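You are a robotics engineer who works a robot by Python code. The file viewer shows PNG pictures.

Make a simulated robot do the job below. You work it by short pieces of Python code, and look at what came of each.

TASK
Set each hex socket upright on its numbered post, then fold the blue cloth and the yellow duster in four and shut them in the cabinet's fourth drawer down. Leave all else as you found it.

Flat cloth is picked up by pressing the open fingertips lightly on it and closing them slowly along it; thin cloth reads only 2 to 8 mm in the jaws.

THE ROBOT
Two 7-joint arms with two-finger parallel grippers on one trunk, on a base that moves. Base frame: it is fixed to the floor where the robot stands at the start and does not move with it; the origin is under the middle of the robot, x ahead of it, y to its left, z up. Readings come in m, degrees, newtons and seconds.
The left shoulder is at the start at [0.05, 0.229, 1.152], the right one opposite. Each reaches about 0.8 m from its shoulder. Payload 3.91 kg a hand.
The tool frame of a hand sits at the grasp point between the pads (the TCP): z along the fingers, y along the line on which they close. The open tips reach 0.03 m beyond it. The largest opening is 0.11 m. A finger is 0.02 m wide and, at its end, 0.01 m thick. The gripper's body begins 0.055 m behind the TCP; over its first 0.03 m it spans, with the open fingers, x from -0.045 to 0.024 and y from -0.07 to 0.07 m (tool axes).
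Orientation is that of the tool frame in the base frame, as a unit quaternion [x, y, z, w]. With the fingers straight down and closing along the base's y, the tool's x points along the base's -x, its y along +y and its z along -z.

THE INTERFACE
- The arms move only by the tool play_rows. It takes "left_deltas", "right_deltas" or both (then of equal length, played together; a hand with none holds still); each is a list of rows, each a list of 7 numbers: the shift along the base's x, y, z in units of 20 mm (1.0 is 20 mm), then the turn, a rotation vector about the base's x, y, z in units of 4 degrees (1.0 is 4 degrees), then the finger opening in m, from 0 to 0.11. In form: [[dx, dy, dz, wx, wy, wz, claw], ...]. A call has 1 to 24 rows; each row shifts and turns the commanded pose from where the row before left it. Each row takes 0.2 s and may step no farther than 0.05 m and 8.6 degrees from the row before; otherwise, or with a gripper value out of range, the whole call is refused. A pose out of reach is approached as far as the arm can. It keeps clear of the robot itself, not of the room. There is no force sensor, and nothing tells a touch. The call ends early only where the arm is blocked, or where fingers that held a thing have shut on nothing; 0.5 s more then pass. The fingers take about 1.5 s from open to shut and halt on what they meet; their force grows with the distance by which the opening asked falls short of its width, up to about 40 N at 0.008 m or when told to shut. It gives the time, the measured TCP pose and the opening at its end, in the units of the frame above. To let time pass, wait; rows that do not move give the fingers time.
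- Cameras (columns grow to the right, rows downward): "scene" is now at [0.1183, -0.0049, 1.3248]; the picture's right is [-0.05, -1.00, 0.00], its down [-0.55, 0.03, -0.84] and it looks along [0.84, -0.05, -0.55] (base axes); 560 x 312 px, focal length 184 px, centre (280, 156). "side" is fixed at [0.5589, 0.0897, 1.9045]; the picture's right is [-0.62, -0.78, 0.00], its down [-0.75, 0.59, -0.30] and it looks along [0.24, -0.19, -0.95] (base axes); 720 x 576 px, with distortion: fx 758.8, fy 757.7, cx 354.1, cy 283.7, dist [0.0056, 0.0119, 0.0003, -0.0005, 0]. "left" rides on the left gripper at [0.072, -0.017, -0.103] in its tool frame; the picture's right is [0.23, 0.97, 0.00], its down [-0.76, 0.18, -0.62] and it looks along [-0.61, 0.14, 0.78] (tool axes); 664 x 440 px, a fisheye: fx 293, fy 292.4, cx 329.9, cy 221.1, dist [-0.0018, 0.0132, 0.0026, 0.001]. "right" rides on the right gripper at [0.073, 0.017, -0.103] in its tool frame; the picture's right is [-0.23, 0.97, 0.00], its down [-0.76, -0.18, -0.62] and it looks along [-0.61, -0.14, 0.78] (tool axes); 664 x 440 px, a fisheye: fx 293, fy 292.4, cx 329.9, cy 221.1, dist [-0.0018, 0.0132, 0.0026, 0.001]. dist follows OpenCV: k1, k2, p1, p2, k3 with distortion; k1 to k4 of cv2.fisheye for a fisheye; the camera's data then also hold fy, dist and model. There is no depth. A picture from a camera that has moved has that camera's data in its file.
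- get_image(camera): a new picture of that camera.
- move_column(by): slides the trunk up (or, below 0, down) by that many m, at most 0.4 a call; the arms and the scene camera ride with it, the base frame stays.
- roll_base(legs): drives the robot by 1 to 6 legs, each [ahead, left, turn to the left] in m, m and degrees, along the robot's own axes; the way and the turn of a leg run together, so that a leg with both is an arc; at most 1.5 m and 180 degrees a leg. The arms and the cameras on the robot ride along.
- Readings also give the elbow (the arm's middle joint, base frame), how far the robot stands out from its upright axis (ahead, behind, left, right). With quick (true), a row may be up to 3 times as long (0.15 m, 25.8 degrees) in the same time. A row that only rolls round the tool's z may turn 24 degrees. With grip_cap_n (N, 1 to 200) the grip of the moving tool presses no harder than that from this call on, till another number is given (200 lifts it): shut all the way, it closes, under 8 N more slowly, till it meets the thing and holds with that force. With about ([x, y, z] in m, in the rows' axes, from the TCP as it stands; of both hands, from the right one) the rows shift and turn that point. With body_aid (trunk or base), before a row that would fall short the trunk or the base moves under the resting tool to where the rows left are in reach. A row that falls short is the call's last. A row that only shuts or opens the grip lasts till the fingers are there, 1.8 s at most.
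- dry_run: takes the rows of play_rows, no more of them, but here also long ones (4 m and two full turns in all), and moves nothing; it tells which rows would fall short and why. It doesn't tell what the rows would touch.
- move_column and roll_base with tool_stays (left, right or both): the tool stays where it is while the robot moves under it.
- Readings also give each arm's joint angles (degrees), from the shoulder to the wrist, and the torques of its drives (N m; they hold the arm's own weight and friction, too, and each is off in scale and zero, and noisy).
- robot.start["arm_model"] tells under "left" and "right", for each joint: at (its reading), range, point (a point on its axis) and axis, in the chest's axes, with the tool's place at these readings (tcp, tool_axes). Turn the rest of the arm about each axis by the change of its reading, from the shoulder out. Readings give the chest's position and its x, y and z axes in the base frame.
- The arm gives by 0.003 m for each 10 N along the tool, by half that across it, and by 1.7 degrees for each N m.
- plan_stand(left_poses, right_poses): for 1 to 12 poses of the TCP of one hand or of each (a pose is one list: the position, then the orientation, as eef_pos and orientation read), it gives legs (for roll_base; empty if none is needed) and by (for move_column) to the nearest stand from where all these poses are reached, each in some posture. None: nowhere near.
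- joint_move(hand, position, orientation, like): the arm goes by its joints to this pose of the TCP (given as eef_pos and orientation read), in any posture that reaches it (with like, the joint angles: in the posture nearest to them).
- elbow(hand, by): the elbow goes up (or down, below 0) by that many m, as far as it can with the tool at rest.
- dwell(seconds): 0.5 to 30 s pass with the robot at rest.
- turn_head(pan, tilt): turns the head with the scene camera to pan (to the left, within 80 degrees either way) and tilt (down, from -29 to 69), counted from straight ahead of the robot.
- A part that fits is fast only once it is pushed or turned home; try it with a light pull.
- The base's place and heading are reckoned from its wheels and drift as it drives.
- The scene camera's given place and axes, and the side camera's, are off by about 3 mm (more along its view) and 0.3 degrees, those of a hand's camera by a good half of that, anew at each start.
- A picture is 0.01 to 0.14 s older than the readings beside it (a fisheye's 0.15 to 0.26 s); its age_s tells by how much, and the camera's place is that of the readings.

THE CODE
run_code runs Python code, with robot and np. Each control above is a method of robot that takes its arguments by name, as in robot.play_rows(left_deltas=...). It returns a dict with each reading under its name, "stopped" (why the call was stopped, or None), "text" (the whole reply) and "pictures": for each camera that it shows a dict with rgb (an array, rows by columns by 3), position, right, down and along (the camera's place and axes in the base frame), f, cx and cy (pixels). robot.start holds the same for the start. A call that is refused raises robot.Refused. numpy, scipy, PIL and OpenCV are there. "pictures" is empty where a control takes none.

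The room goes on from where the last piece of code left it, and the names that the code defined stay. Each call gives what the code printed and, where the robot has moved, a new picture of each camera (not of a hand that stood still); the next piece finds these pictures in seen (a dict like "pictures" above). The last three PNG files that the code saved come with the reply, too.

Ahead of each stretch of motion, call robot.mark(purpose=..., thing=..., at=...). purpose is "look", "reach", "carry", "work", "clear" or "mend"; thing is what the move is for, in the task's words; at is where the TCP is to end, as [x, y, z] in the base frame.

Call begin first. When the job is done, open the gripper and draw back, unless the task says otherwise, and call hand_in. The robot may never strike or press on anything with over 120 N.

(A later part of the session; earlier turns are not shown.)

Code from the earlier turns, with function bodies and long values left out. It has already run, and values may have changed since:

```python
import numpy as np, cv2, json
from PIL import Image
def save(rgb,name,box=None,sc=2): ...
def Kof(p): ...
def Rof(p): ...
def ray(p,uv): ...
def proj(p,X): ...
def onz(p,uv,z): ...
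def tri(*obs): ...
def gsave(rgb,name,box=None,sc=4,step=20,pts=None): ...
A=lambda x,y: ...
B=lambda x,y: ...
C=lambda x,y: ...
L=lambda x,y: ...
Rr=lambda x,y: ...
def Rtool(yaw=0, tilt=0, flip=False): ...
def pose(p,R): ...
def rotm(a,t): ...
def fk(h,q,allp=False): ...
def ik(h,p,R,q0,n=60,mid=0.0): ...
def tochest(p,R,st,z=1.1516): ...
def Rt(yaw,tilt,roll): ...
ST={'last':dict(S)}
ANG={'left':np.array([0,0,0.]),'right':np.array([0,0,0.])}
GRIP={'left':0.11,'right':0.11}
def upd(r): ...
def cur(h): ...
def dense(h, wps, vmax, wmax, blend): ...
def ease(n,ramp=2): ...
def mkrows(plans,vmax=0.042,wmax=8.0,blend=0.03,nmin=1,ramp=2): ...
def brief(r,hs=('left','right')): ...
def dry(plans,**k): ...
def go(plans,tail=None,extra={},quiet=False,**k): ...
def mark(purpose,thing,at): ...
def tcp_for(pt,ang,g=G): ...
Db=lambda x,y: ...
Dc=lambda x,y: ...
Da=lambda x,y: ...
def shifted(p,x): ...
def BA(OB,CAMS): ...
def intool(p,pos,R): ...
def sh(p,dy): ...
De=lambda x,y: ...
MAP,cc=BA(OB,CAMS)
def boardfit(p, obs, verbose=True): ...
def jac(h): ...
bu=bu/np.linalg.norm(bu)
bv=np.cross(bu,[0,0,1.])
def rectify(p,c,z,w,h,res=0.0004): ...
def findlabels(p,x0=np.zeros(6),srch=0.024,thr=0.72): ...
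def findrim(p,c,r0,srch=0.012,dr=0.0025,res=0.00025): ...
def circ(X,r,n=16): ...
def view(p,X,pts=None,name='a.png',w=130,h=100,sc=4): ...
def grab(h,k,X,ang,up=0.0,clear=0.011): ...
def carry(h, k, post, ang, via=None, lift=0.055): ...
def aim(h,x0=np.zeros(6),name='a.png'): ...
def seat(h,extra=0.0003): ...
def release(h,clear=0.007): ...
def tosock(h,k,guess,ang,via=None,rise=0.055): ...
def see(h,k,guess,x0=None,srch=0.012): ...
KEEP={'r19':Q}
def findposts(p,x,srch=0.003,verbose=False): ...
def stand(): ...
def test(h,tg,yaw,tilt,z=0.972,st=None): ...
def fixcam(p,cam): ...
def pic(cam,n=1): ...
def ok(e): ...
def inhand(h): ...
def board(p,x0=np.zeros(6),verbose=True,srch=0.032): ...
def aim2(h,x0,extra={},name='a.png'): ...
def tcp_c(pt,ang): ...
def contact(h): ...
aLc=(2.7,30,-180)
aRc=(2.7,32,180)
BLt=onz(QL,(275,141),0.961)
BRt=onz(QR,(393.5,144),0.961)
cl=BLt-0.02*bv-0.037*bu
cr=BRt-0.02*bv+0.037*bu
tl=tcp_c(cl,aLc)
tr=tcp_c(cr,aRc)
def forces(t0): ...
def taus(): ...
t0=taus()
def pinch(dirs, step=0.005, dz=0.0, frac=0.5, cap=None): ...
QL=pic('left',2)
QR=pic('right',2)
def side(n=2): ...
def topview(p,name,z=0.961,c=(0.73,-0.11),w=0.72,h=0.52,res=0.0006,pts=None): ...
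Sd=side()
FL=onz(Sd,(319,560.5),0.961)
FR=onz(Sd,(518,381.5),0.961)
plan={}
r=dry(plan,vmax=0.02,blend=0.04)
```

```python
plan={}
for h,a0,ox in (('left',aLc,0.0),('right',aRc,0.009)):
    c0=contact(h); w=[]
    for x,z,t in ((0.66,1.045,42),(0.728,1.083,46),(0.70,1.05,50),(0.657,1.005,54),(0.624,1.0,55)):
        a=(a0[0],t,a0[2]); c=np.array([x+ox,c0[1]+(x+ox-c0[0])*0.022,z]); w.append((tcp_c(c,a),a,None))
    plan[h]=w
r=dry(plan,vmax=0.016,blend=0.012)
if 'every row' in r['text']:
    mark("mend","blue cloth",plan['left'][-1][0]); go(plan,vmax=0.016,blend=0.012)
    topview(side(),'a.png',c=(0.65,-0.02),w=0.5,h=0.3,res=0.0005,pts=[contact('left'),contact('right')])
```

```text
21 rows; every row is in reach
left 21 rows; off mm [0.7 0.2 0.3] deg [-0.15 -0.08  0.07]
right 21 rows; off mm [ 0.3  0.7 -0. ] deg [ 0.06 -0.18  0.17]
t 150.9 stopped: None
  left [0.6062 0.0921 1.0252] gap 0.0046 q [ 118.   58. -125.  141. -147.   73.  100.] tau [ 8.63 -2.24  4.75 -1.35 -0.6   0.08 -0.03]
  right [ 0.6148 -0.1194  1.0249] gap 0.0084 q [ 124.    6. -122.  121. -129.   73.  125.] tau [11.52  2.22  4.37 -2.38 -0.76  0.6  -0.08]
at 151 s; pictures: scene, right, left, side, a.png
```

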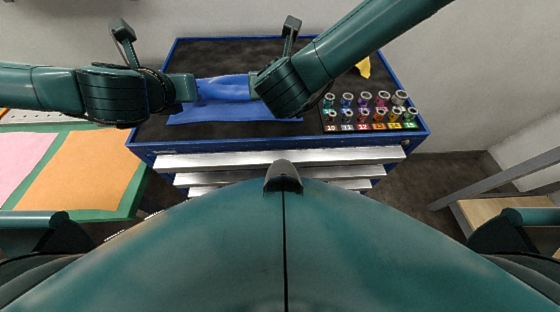

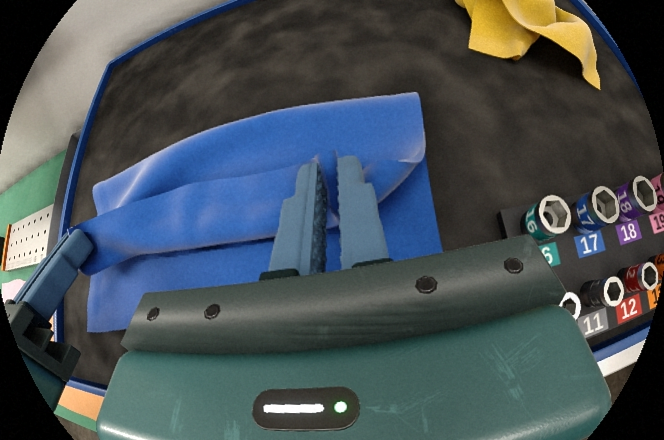

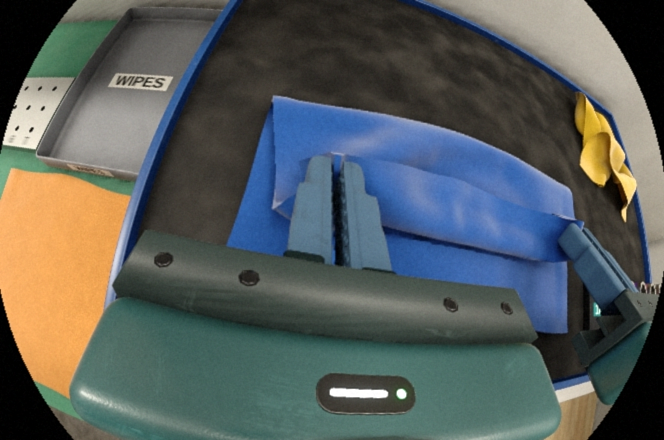

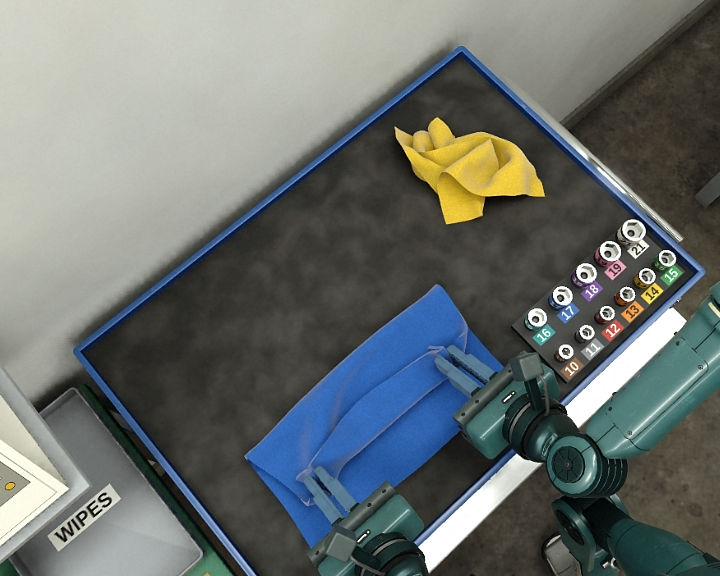

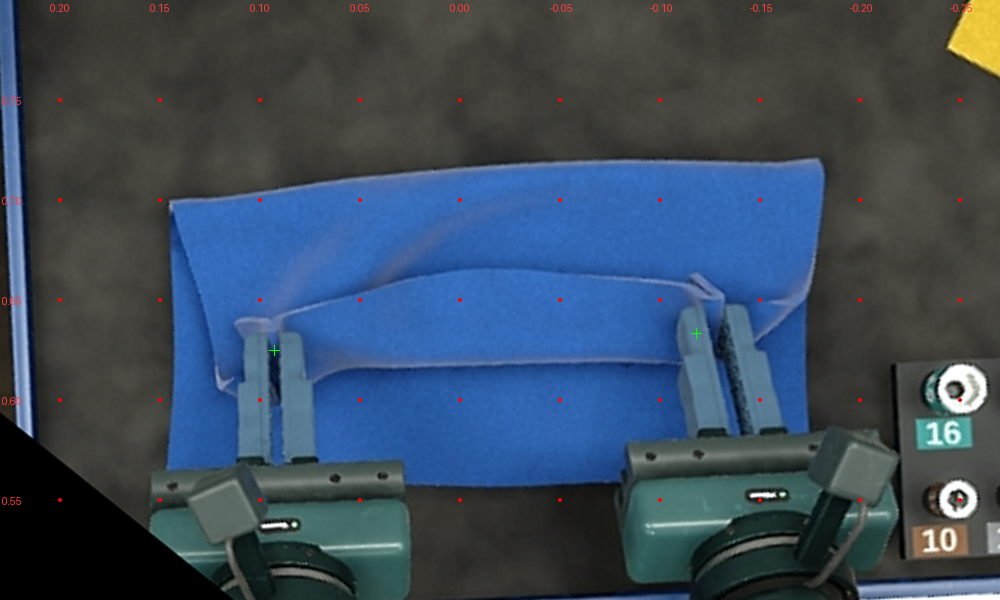

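```python
plan={}
for h,a0,sg,dx in (('left',aLc,1,-0.004),('right',aRc,-1,-0.012)):
    c0=contact(h); a=(a0[0],42,a0[2]); c=np.array([c0[0]+dx,c0[1],0.975]); c2=c+sg*0.02*bu+[0,0,-0.003]
    plan[h]=[(tcp_c(c,a),a,0.0),(tcp_c(c+sg*0.004*bu,a),a,0.016),(tcp_c(c2,a),a,0.046,0.5)]
mark("work","blue cloth",plan['left'][-1][0])
go({h:plan[h][:1] for h in plan},vmax=0.012,wmax=6,quiet=True)
go({h:plan[h][1:] for h in plan},vmax=0.012,blend=0)
topview(side(),'a.png',c=(0.65,-0.02),w=0.5,h=0.3,res=0.0005,pts=[contact('left'),contact('right')])
```

```text
left 5 rows; off mm [-0.5  1.3 -1. ] deg [0.12 0.02 0.17]
right 5 rows; off mm [-0.3 -0.1 -0.5] deg [ 0.29  0.02 -0.26]
left 6 rows; off mm [ 0.3 -0.4  0.6] deg [ 0.1   0.17 -0.08]
right 6 rows; off mm [0.  0.  0.2] deg [-0.01  0.02 -0.12]
t 154.7 stopped: None
  left [0.6077 0.1119 1.0011] gap 0.0455 q [ 120.   60. -126.  135. -130.   66.   88.] tau [ 8.76 -2.51  5.17 -1.09 -0.54  0.01  0.05]
  right [ 0.6099 -0.139   1.0007] gap 0.0462 q [ 122.   12. -122.  120. -118.   66.  114.] tau [12.19  2.1   4.99 -2.48 -0.54  0.38 -0.04]
at 155 s; pictures: scene, right, left, side, a.png
```

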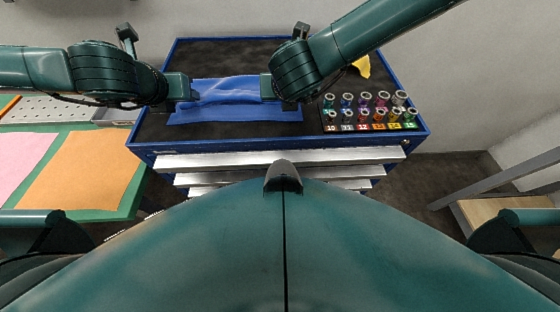

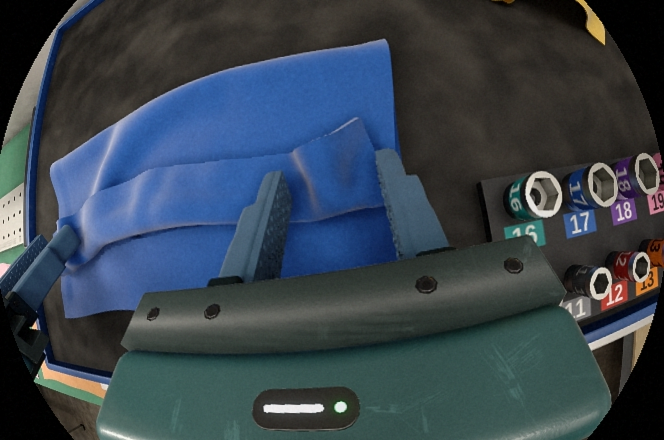

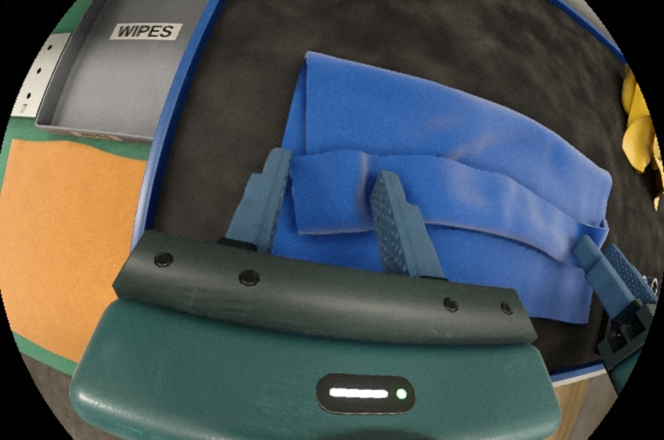

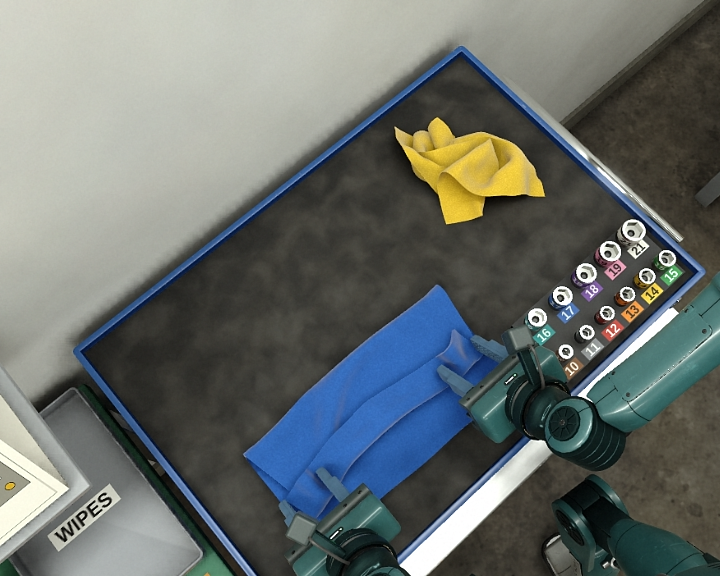

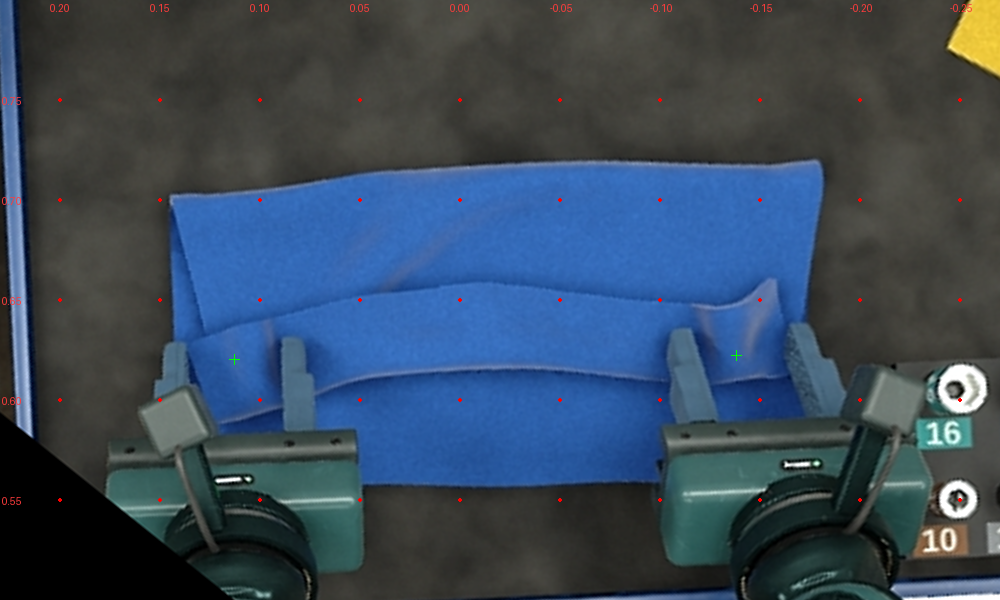

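```python
aL2=(11,36,-180); aR2=(2.7,36,180); t0=taus()
cl=np.array([0.638,0.075,0.968]); cr=np.array([0.642,-0.102,0.968])
plan={'left':[(tcp_c(contact('left')+[0.004,-0.008,0.014],aL2),aL2,0.055),(tcp_c(cl+[0,0,0.018],aL2),aL2,0.072),(tcp_c(cl,aL2),aL2,0.072,0.4)],
      'right':[(tcp_c(contact('right')+[0.004,0.008,0.014],aR2),aR2,0.055),(tcp_c(cr+[0,0,0.018],aR2),aR2,0.072),(tcp_c(cr,aR2),aR2,0.072,0.4)]}
r=dry(plan,vmax=0.016,blend=0.008)
if 'every row' in r['text']:
    mark("mend","blue cloth",plan['left'][-1][0]); go(plan,vmax=0.016,blend=0.008); forces(t0)
    topview(side(),'a.png',c=(0.65,-0.02),w=0.5,h=0.3,res=0.0005,pts=[contact('left'),contact('right')])
```

```text
8 rows; every row is in reach
left 8 rows; off mm [-0.4  0.3 -0.1] deg [-0.15 -0.19 -0.07]
right 8 rows; off mm [0.1 0.1 0.8] deg [-0.24  0.21  0.24]
t 156.8 stopped: None
  left [0.6284 0.0735 0.9975] gap 0.0714 q [ 117.   46. -120.  126. -119.   72.   97.] tau [10.32 -0.52  4.94 -1.34 -0.33  0.04  0.  ]
  right [ 0.6327 -0.1023  0.9984] gap 0.0724 q [ 120.    7. -119.  107. -107.   62.  103.] tau [11.63  1.89  4.33 -2.62 -0.51  0.1  -0.06]
left force ~ [ 3.1 -4.9 -4.3] contact pt [0.6377 0.0752 0.9679]
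right force ~ [-1.5 -0.7  2.2] contact pt [ 0.642  -0.1019  0.9687]
at 157 s; pictures: scene, right, left, side, a.png
```

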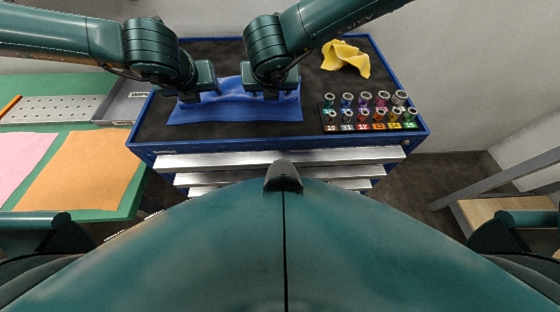

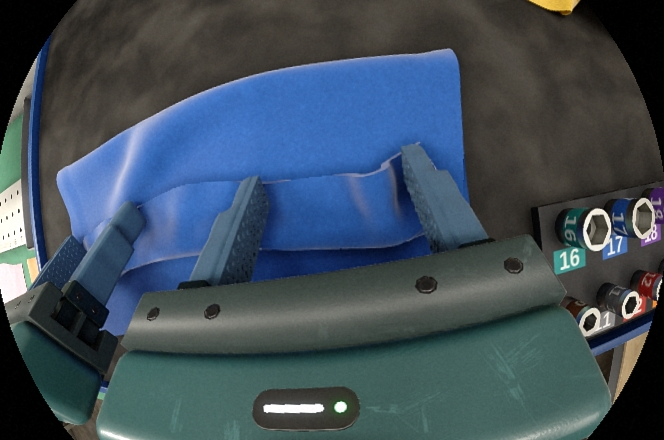

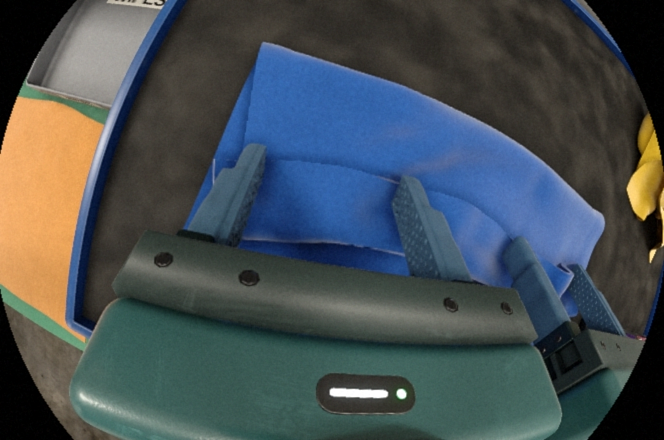

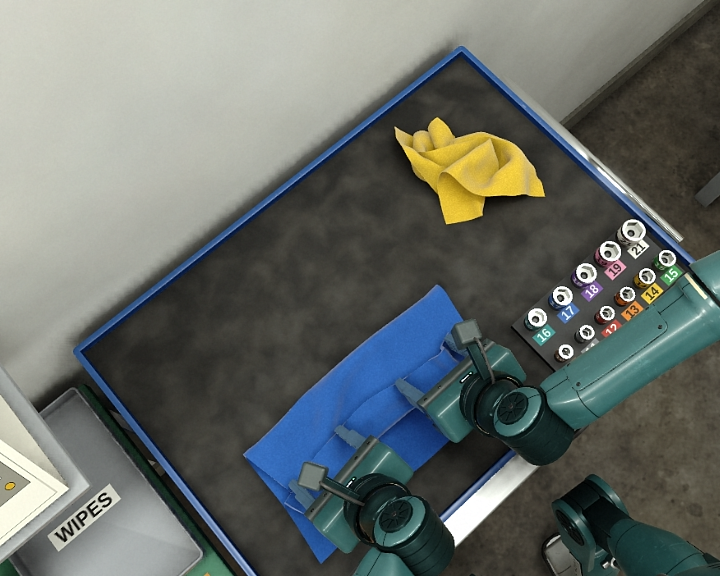

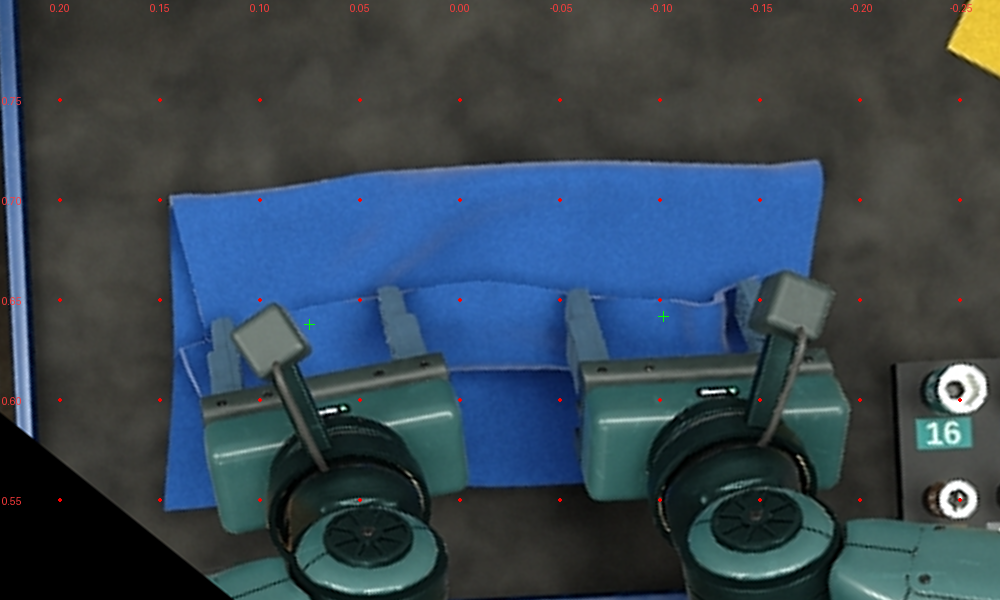

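```python
plan={'left':[(cur('left')[0]+[-0.045,0.004,-0.0005],aL2,None)],'right':[(cur('right')[0]+[-0.045,-0.002,-0.0005],aR2,None)]}
mark("mend","blue cloth",plan['left'][-1][0]); go(plan,vmax=0.009)
topview(side(),'a.png',c=(0.65,-0.02),w=0.5,h=0.3,res=0.0005,pts=[contact('left'),contact('right')])
```

```text
left 8 rows; off mm [-0.5 -0.6 -0.1] deg [-0.12 -0.19 -0.18]
right 8 rows; off mm [-0.2  0.7 -0.5] deg [-0.01 -0.25 -0.05]
t 158.7 stopped: None
  left [0.5829 0.0769 0.9969] gap 0.0714 q [ 118.   50. -120.  136. -121.   76.  102.] tau [ 9.06 -0.79  4.22 -1.25 -0.15  0.36  0.04]
  right [ 0.5875 -0.1036  0.9974] gap 0.0724 q [ 122.    6. -118.  116. -108.   65.  112.] tau [10.31  2.14  3.81 -2.04 -0.08  0.31 -0.12]
at 159 s; pictures: scene, right, left, side, a.png
```

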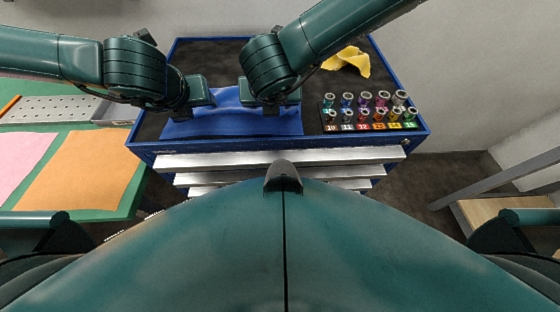

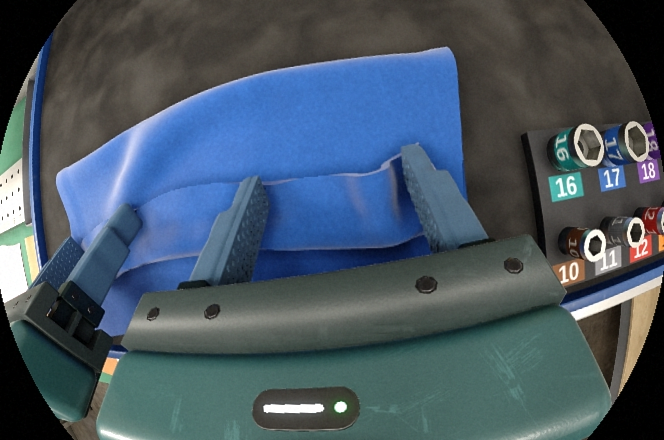

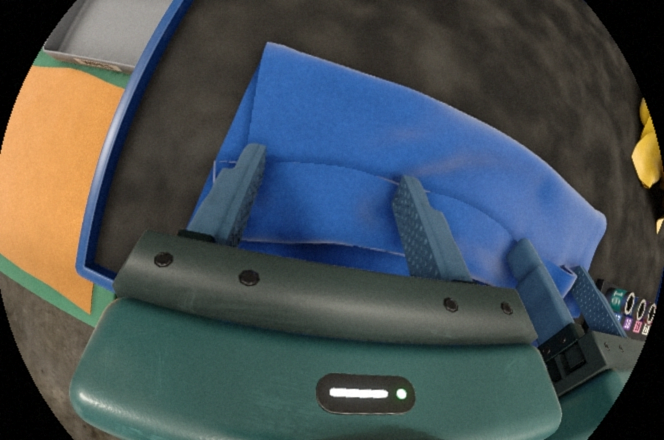

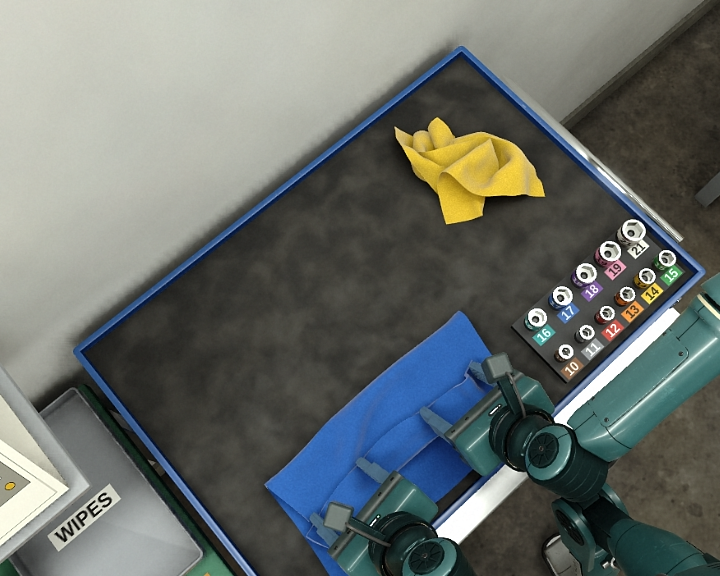

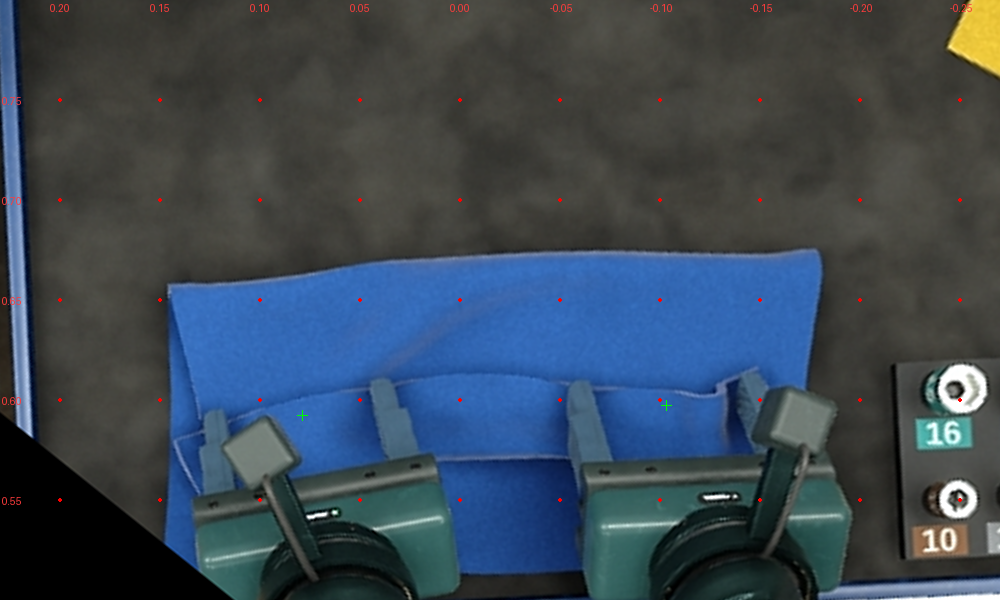

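```python
aLc=(4,30,-180); aRc=(1,30,180)
cl=np.array([0.646,0.104,0.9615]); cr=np.array([0.657,-0.139,0.9615])
plan={}
for h,a,c in (('left',aLc,cl),('right',aRc,cr)):
    plan[h]=[(cur(h)[0]+[0,0,0.025],ANG[h].copy(),None),(tcp_c(c+[0,0,0.03],a),a,0.05),(tcp_c(c+[0,0,0.01],a),a,0.05,0.7),(tcp_c(c,a),a,0.05,0.3)]
mark("mend","blue cloth",plan['left'][-1][0]); t0=taus(); go(plan,vmax=0.022,blend=0.012); forces(t0)
```

```text
left 9 rows; off mm [0.5 0.2 0.8] deg [ 0.12  0.1  -0.05]
right 9 rows; off mm [ 0.7 -0.9  1.8] deg [ 0.24 -0.16 -0.11]
t 161.0 stopped: None
  left [0.6403 0.1038 0.9927] gap 0.05 q [ 118.   53. -121.  121. -110.   65.   77.] tau [ 9.08 -2.19  4.6  -1.47  0.05 -0.01 -0.01]
  right [ 0.6514 -0.14    0.9937] gap 0.0497 q [ 118.   13. -120.  105. -101.   60.   94.] tau [11.71  1.09  4.04 -1.98 -0.07  0.06 -0.07]
left force ~ [-2.9  3.3  1.4] contact pt [0.6465 0.1043 0.9622]
right force ~ [ 1.  -1.  -2.1] contact pt [ 0.6577 -0.1398  0.9633]
at 161 s; pictures: scene, right, left, side
```

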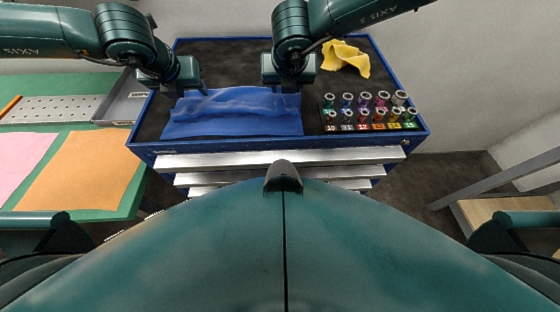

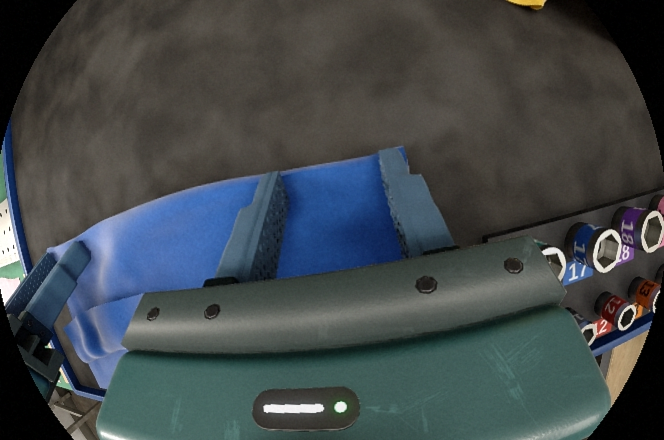

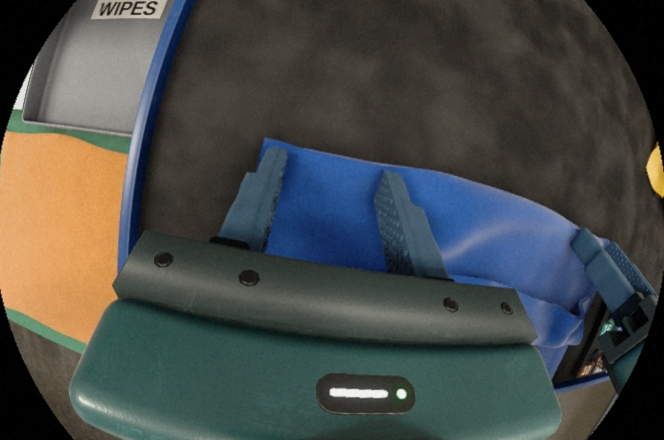

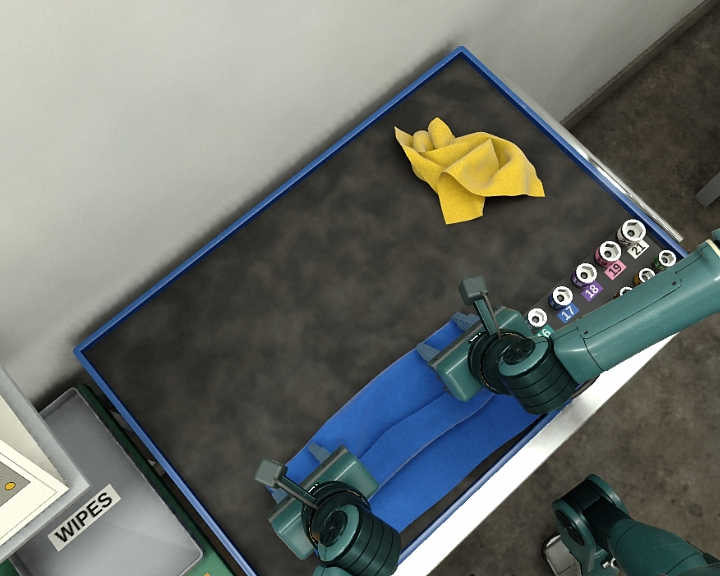

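```python
r=pinch({'left':-bu,'right':bu},dz=-0.0008)
if min(r['left_finger_gap'],r['right_finger_gap'])>0.003:
    plan={}
    for h,a in (('left',aLc),('right',aRc)):
        c0=contact(h); dx=0.0 if h=='left' else 0.011
        plan[h]=[(tcp_c([0.62+dx,c0[1]+0.01,1.04],a),a,None),(tcp_c([0.565+dx,c0[1]+0.035,1.125],a),a,None)]
    r=dry(plan,vmax=0.022)
    if 'every row' in r['text']:
        mark("mend","blue cloth",plan['left'][-1][0]); go(plan,vmax=0.022)
        gsave(pic('scene',3)['rgb'],'a.png',(120,0,380,170),4,step=0)
```

```text
t 163.4 stopped: None
  left [0.6408 0.0811 0.9934] gap 0.0088 q [ 116.   49. -120.  120. -110.   66.   81.] tau [ 9.03 -2.07  4.29 -1.21  0.17 -0.12 -0.05]
  right [ 0.6506 -0.1174  0.9941] gap 0.0084 q [ 117.    9. -119.  102. -100.   62.   95.] tau [10.76  0.53  3.89 -1.48  0.06 -0.33 -0.05]
11 rows; every row is in reach
left 11 rows; off mm [ 0.5 -0.2 -2.1] deg [-0.24  0.08 -0.03]
right 11 rows; off mm [-0.1  0.2 -2.3] deg [-0.05  0.45  0.06]
t 166.1 stopped: None
  left [0.5593 0.116  1.1533] gap 0.0088 q [ 140.   61. -109.  128.  -84.   85.   68.] tau [ 6.77 -4.44  4.56 -3.93 -0.35 -0.22 -0.02]
  right [ 0.5696 -0.0822  1.1531] gap 0.0073 q [ 134.    9. -102.  103.  -78.   78.   91.] tau [10.71  2.66  4.76 -4.32 -0.61  0.03 -0.09]
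at 167 s; pictures: scene, right, left, side, a.png
```

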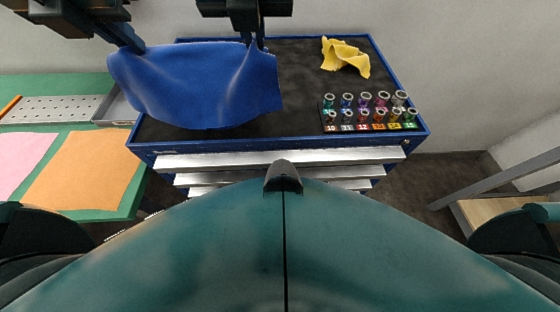

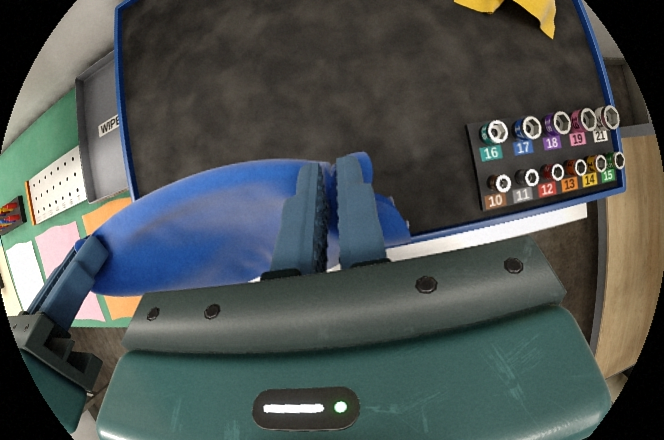

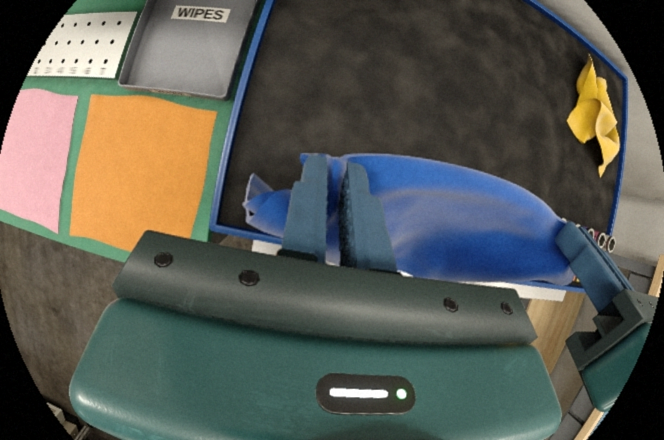

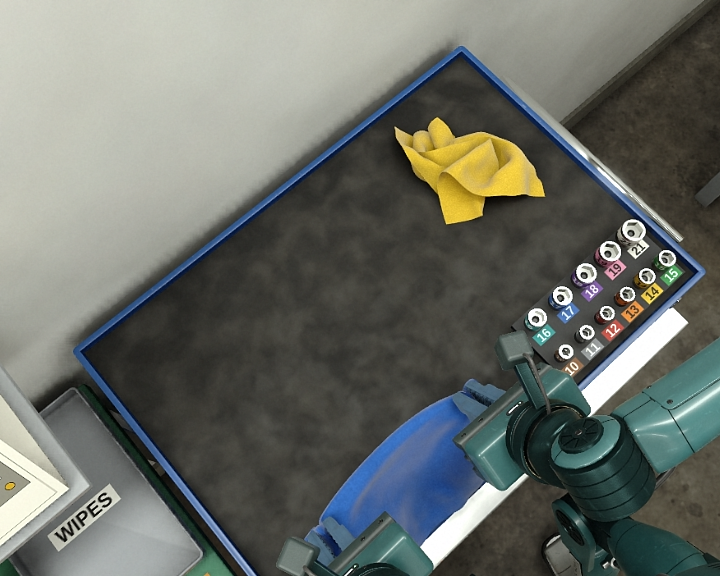

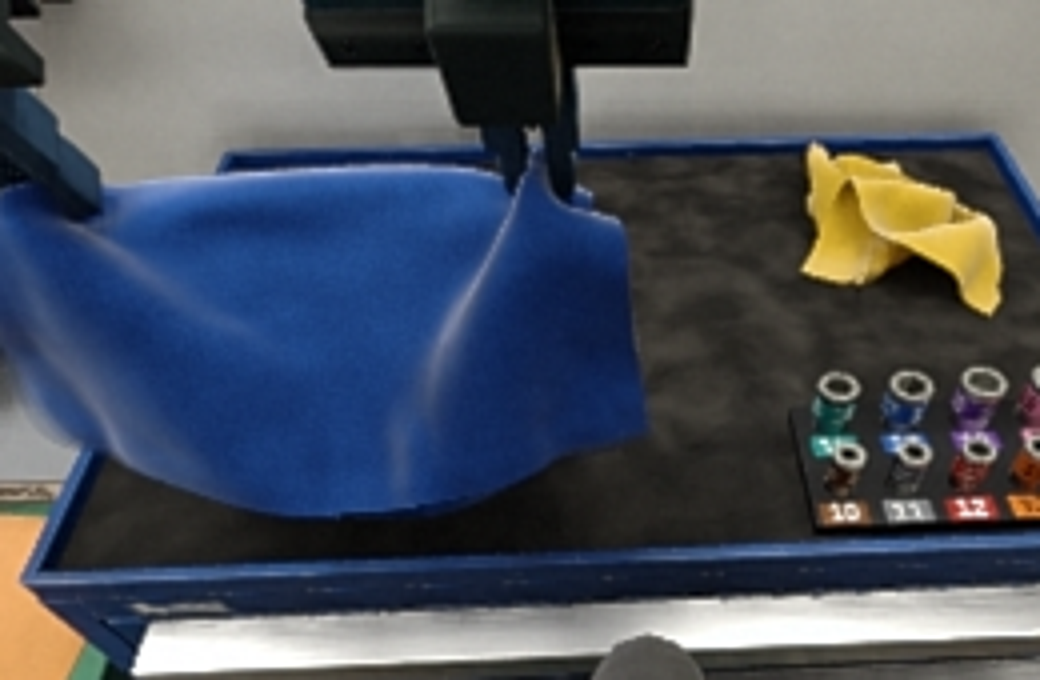

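```python
SC=pic('scene',3); QR=pic('right',2); QL=pic('left',2)
gsave(np.hstack([QL['rgb'][130:290,210:450],QR['rgb'][130:290,220:460]]),'a.png',None,3,step=0)
for uv in ((409,223),(410,237)): print(tri((SC,(281.5,109)),(QR,uv)))
for z in (0.97,0.99,1.01,1.03): print(z,onz(SC,(200,129),z),onz(QL,(252,174),z),onz(SC,(138,111),z))
```

```text
(array([ 0.5324, -0.1274,  1.0287]), array([0.003, 0.003]))
(array([ 0.5223, -0.1264,  1.0381]), array([0.0021, 0.0021]))
0.97 [0.5302 0.059  0.97  ] [0.5569 0.1814 0.97  ] [0.5868 0.2217 0.97  ]
0.99 [0.5132 0.0477 0.99  ] [0.5576 0.1785 0.99  ] [0.5663 0.2003 0.99  ]
1.01 [0.4962 0.0365 1.01  ] [0.5584 0.1756 1.01  ] [0.5458 0.1789 1.01  ]
1.03 [0.4793 0.0252 1.03  ] [0.5592 0.1727 1.03  ] [0.5253 0.1574 1.03  ]
at 168 s; pictures: a.png
```

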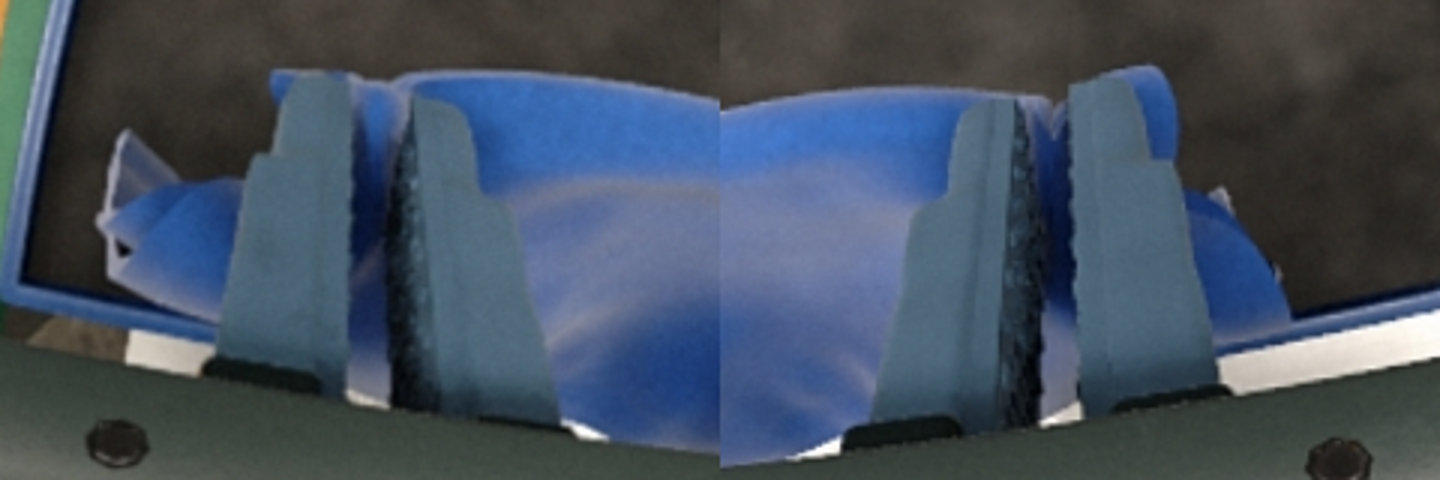

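```python
plan={}
for h,a in (('left',aLc),('right',aRc)):
    c0=contact(h); dx=0.0 if h=='left' else 0.010
    plan[h]=[(tcp_c([x+dx,c0[1]+0.003,z],a),a,None) for x,z in ((0.562,1.08),(0.62,1.035),(0.675,0.985),(0.70,0.966))]
mark("mend","blue cloth",plan['left'][-1][0]); go(plan,vmax=0.016,blend=0.02)
topview(side(),'a.png',c=(0.65,0.0),w=0.5,h=0.3,res=0.0005,pts=[contact('left'),contact('right')])
```

```text
left 16 rows; off mm [-0.3 -0.1 -0.4] deg [ 0.16 -0.04 -0.16]
right 16 rows; off mm [-0.3  0.2  0.4] deg [0.06 0.09 0.09]
t 172.0 stopped: None
  left [0.6935 0.1188 0.996 ] gap 0.0088 q [ 114.   50. -119.  109. -107.   62.   68.] tau [12.35 -1.04  5.99 -1.47 -0.41 -0.23  0.04]
  right [ 0.7034 -0.079   0.9968] gap 0.0073 q [ 113.    2. -117.   84.  -95.   62.   84.] tau [13.52  2.25  4.68 -2.62 -0.51 -0.13 -0.05]
at 172 s; pictures: scene, right, left, side, a.png
```

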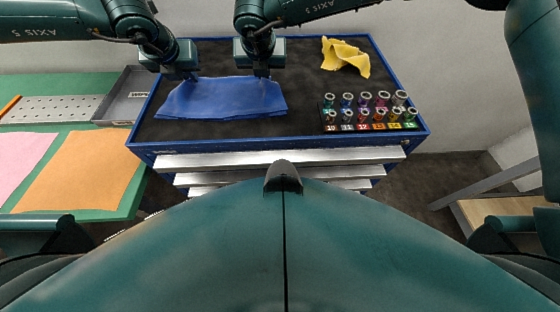

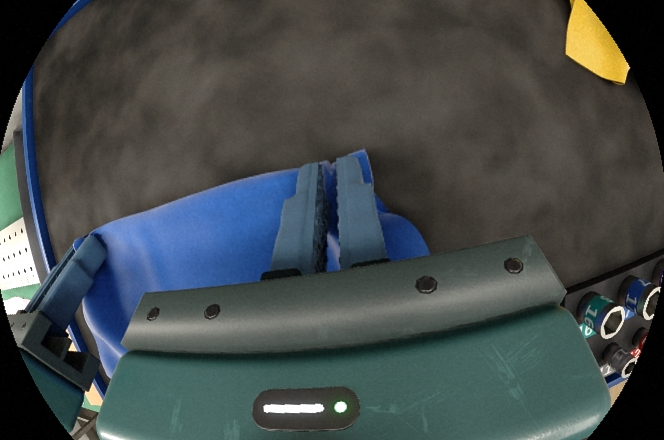

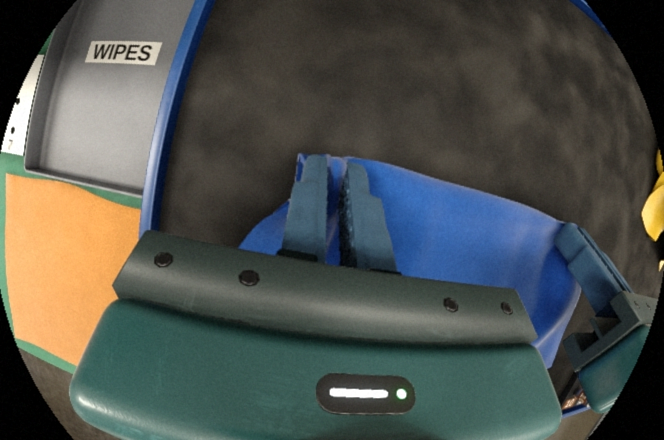

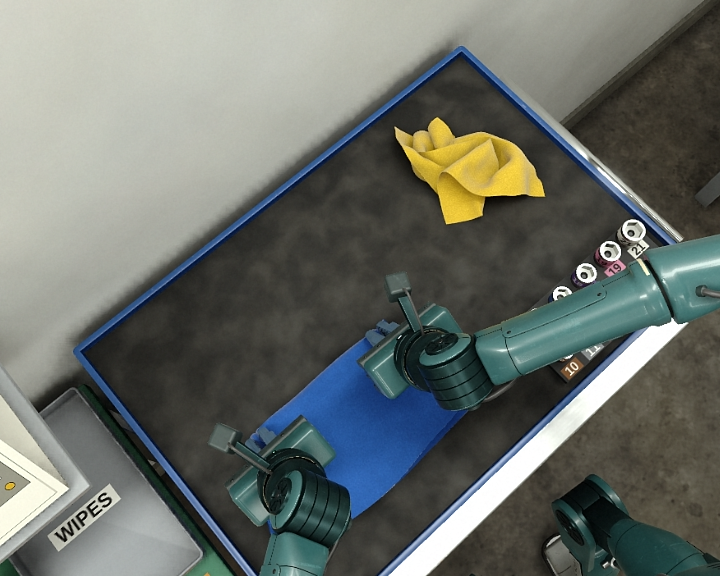

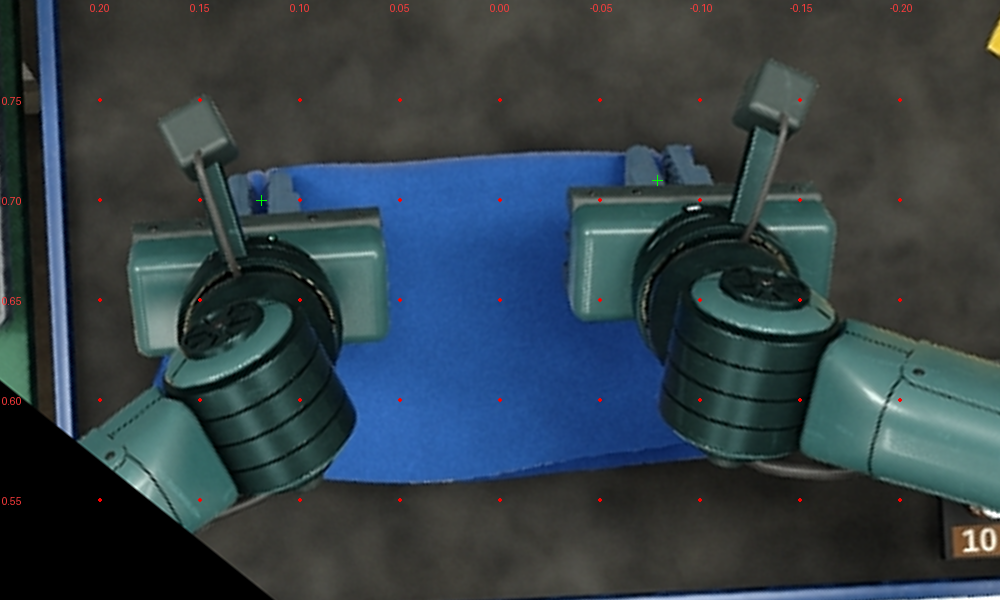

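```python
def unpinch(dirs,zt,g1=0.05,n=7,frac=0.5):
    rows={}
    for h,dv in dirs.items():
        g0=ST['last'][h+'_finger_gap']; dv=np.array(dv,float); dz=zt-contact(h)[2]; rw=[[0,0,dz/0.02,0,0,0,0.0]]; gp=g0
        for g in np.linspace(g0,g1,n+1)[1:]:
            g=max(g,0.014); rw.append(list(dv*max(0,g-gp)*frac/0.02)+[0,0,0,g]); gp=max(g,gp)
        rows[h+'_deltas']=[[float(v) for v in a] for a in rw]; GRIP[h]=g1
    r=upd(robot.play_rows(**rows)); brief(r,list(dirs)); return r
mark("clear","blue cloth",cur('left')[0]+0.02*bu)
unpinch({'left':bu,'right':-bu},0.9628,0.052)
topview(side(),'a.png',c=(0.65,0.0),w=0.5,h=0.3,res=0.0005,pts=[contact('left'),contact('right')])
topview(pic('scene',4),'b.png',c=(0.65,0.0),w=0.5,h=0.3,res=0.0006,z=0.964)
```

```text
t 174.1 stopped: None
  left [0.693  0.1409 0.9933] gap 0.0518 q [ 115.   53. -121.  109. -107.   60.   65.] tau [10.72 -1.92  5.41 -1.64 -0.25 -0.07  0.04]
  right [ 0.7034 -0.1006  0.9936] gap 0.0514 q [ 114.    5. -119.   88.  -96.   59.   85.] tau [12.45  2.12  4.15 -2.87 -0.3   0.07 -0.18]
at 174 s; pictures: scene, right, left, side, a.png, b.png
```

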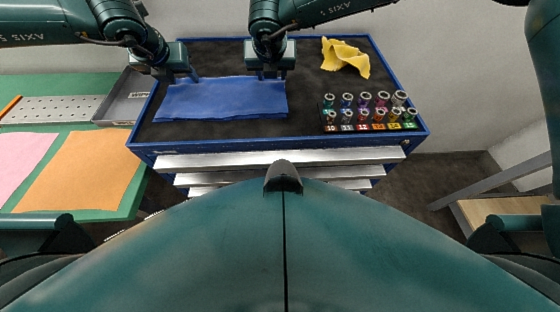

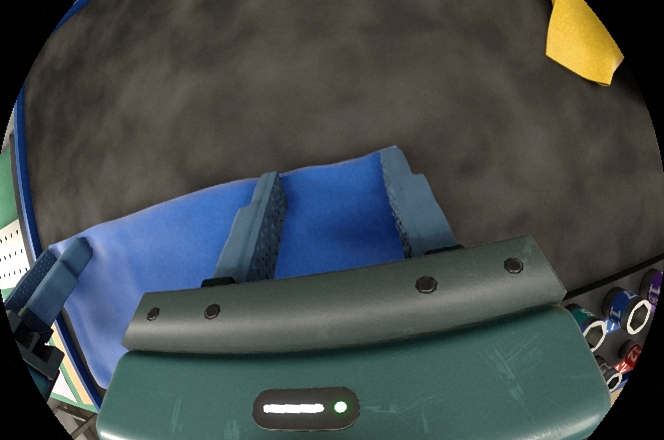

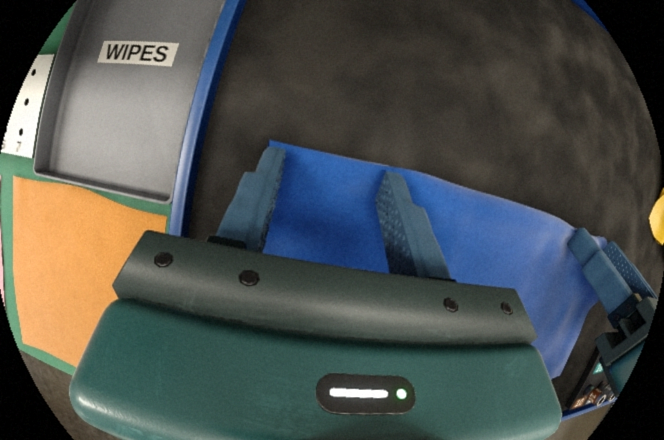

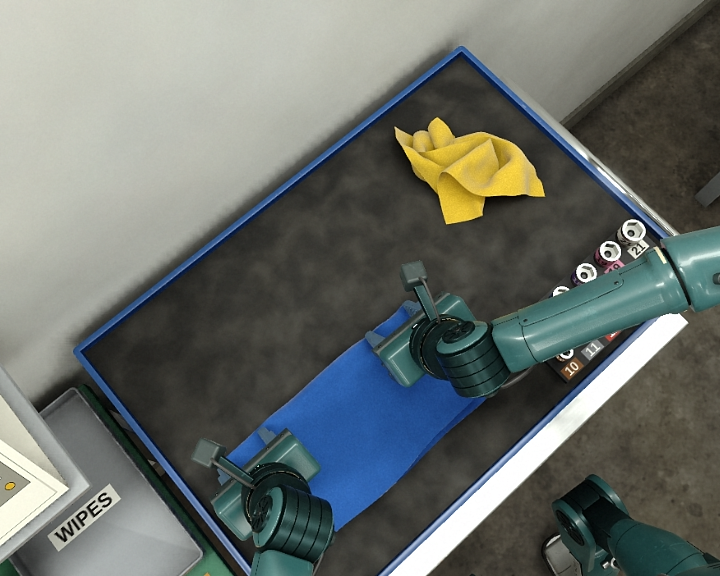

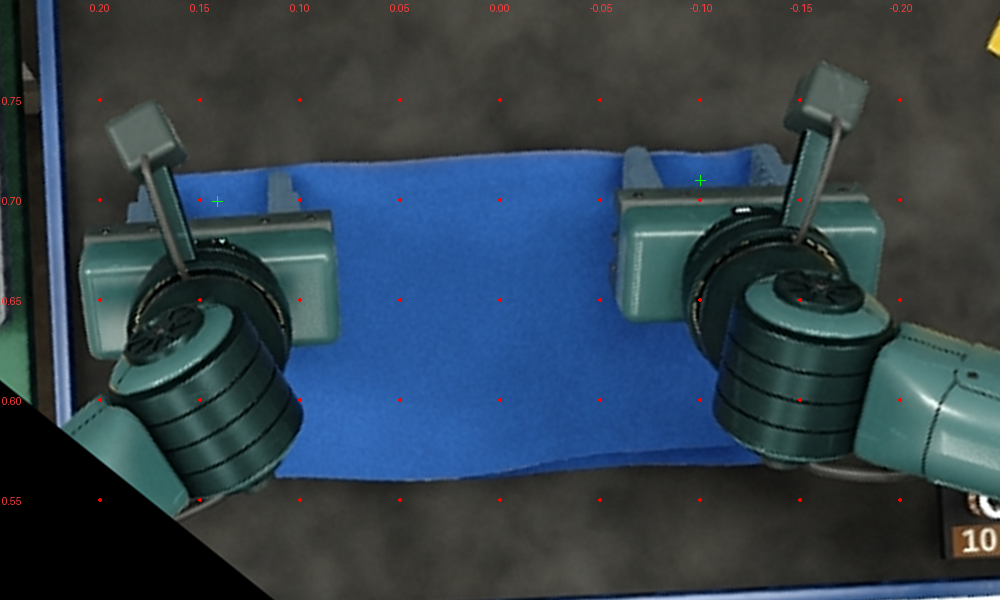

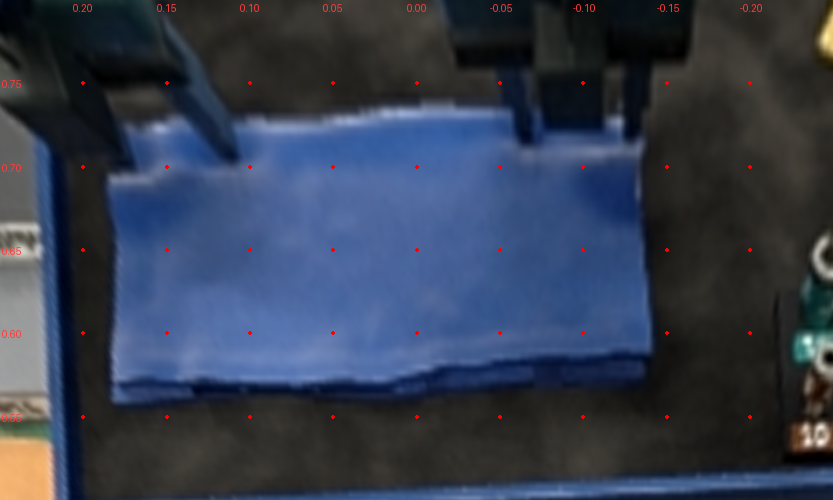

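```python
gsave(KEEP['r17']['rgb'],'a.png',(310,0,560,195),4.4,step=20)
gsave(KEEP['l18']['rgb'],'b.png',(365,90,565,310),4.4,step=20)
gsave(KEEP['l13']['rgb'],'c.png',(525,135,645,315),5.5,step=20)
```

```text
at 174 s; pictures: a.png, b.png, c.png
```

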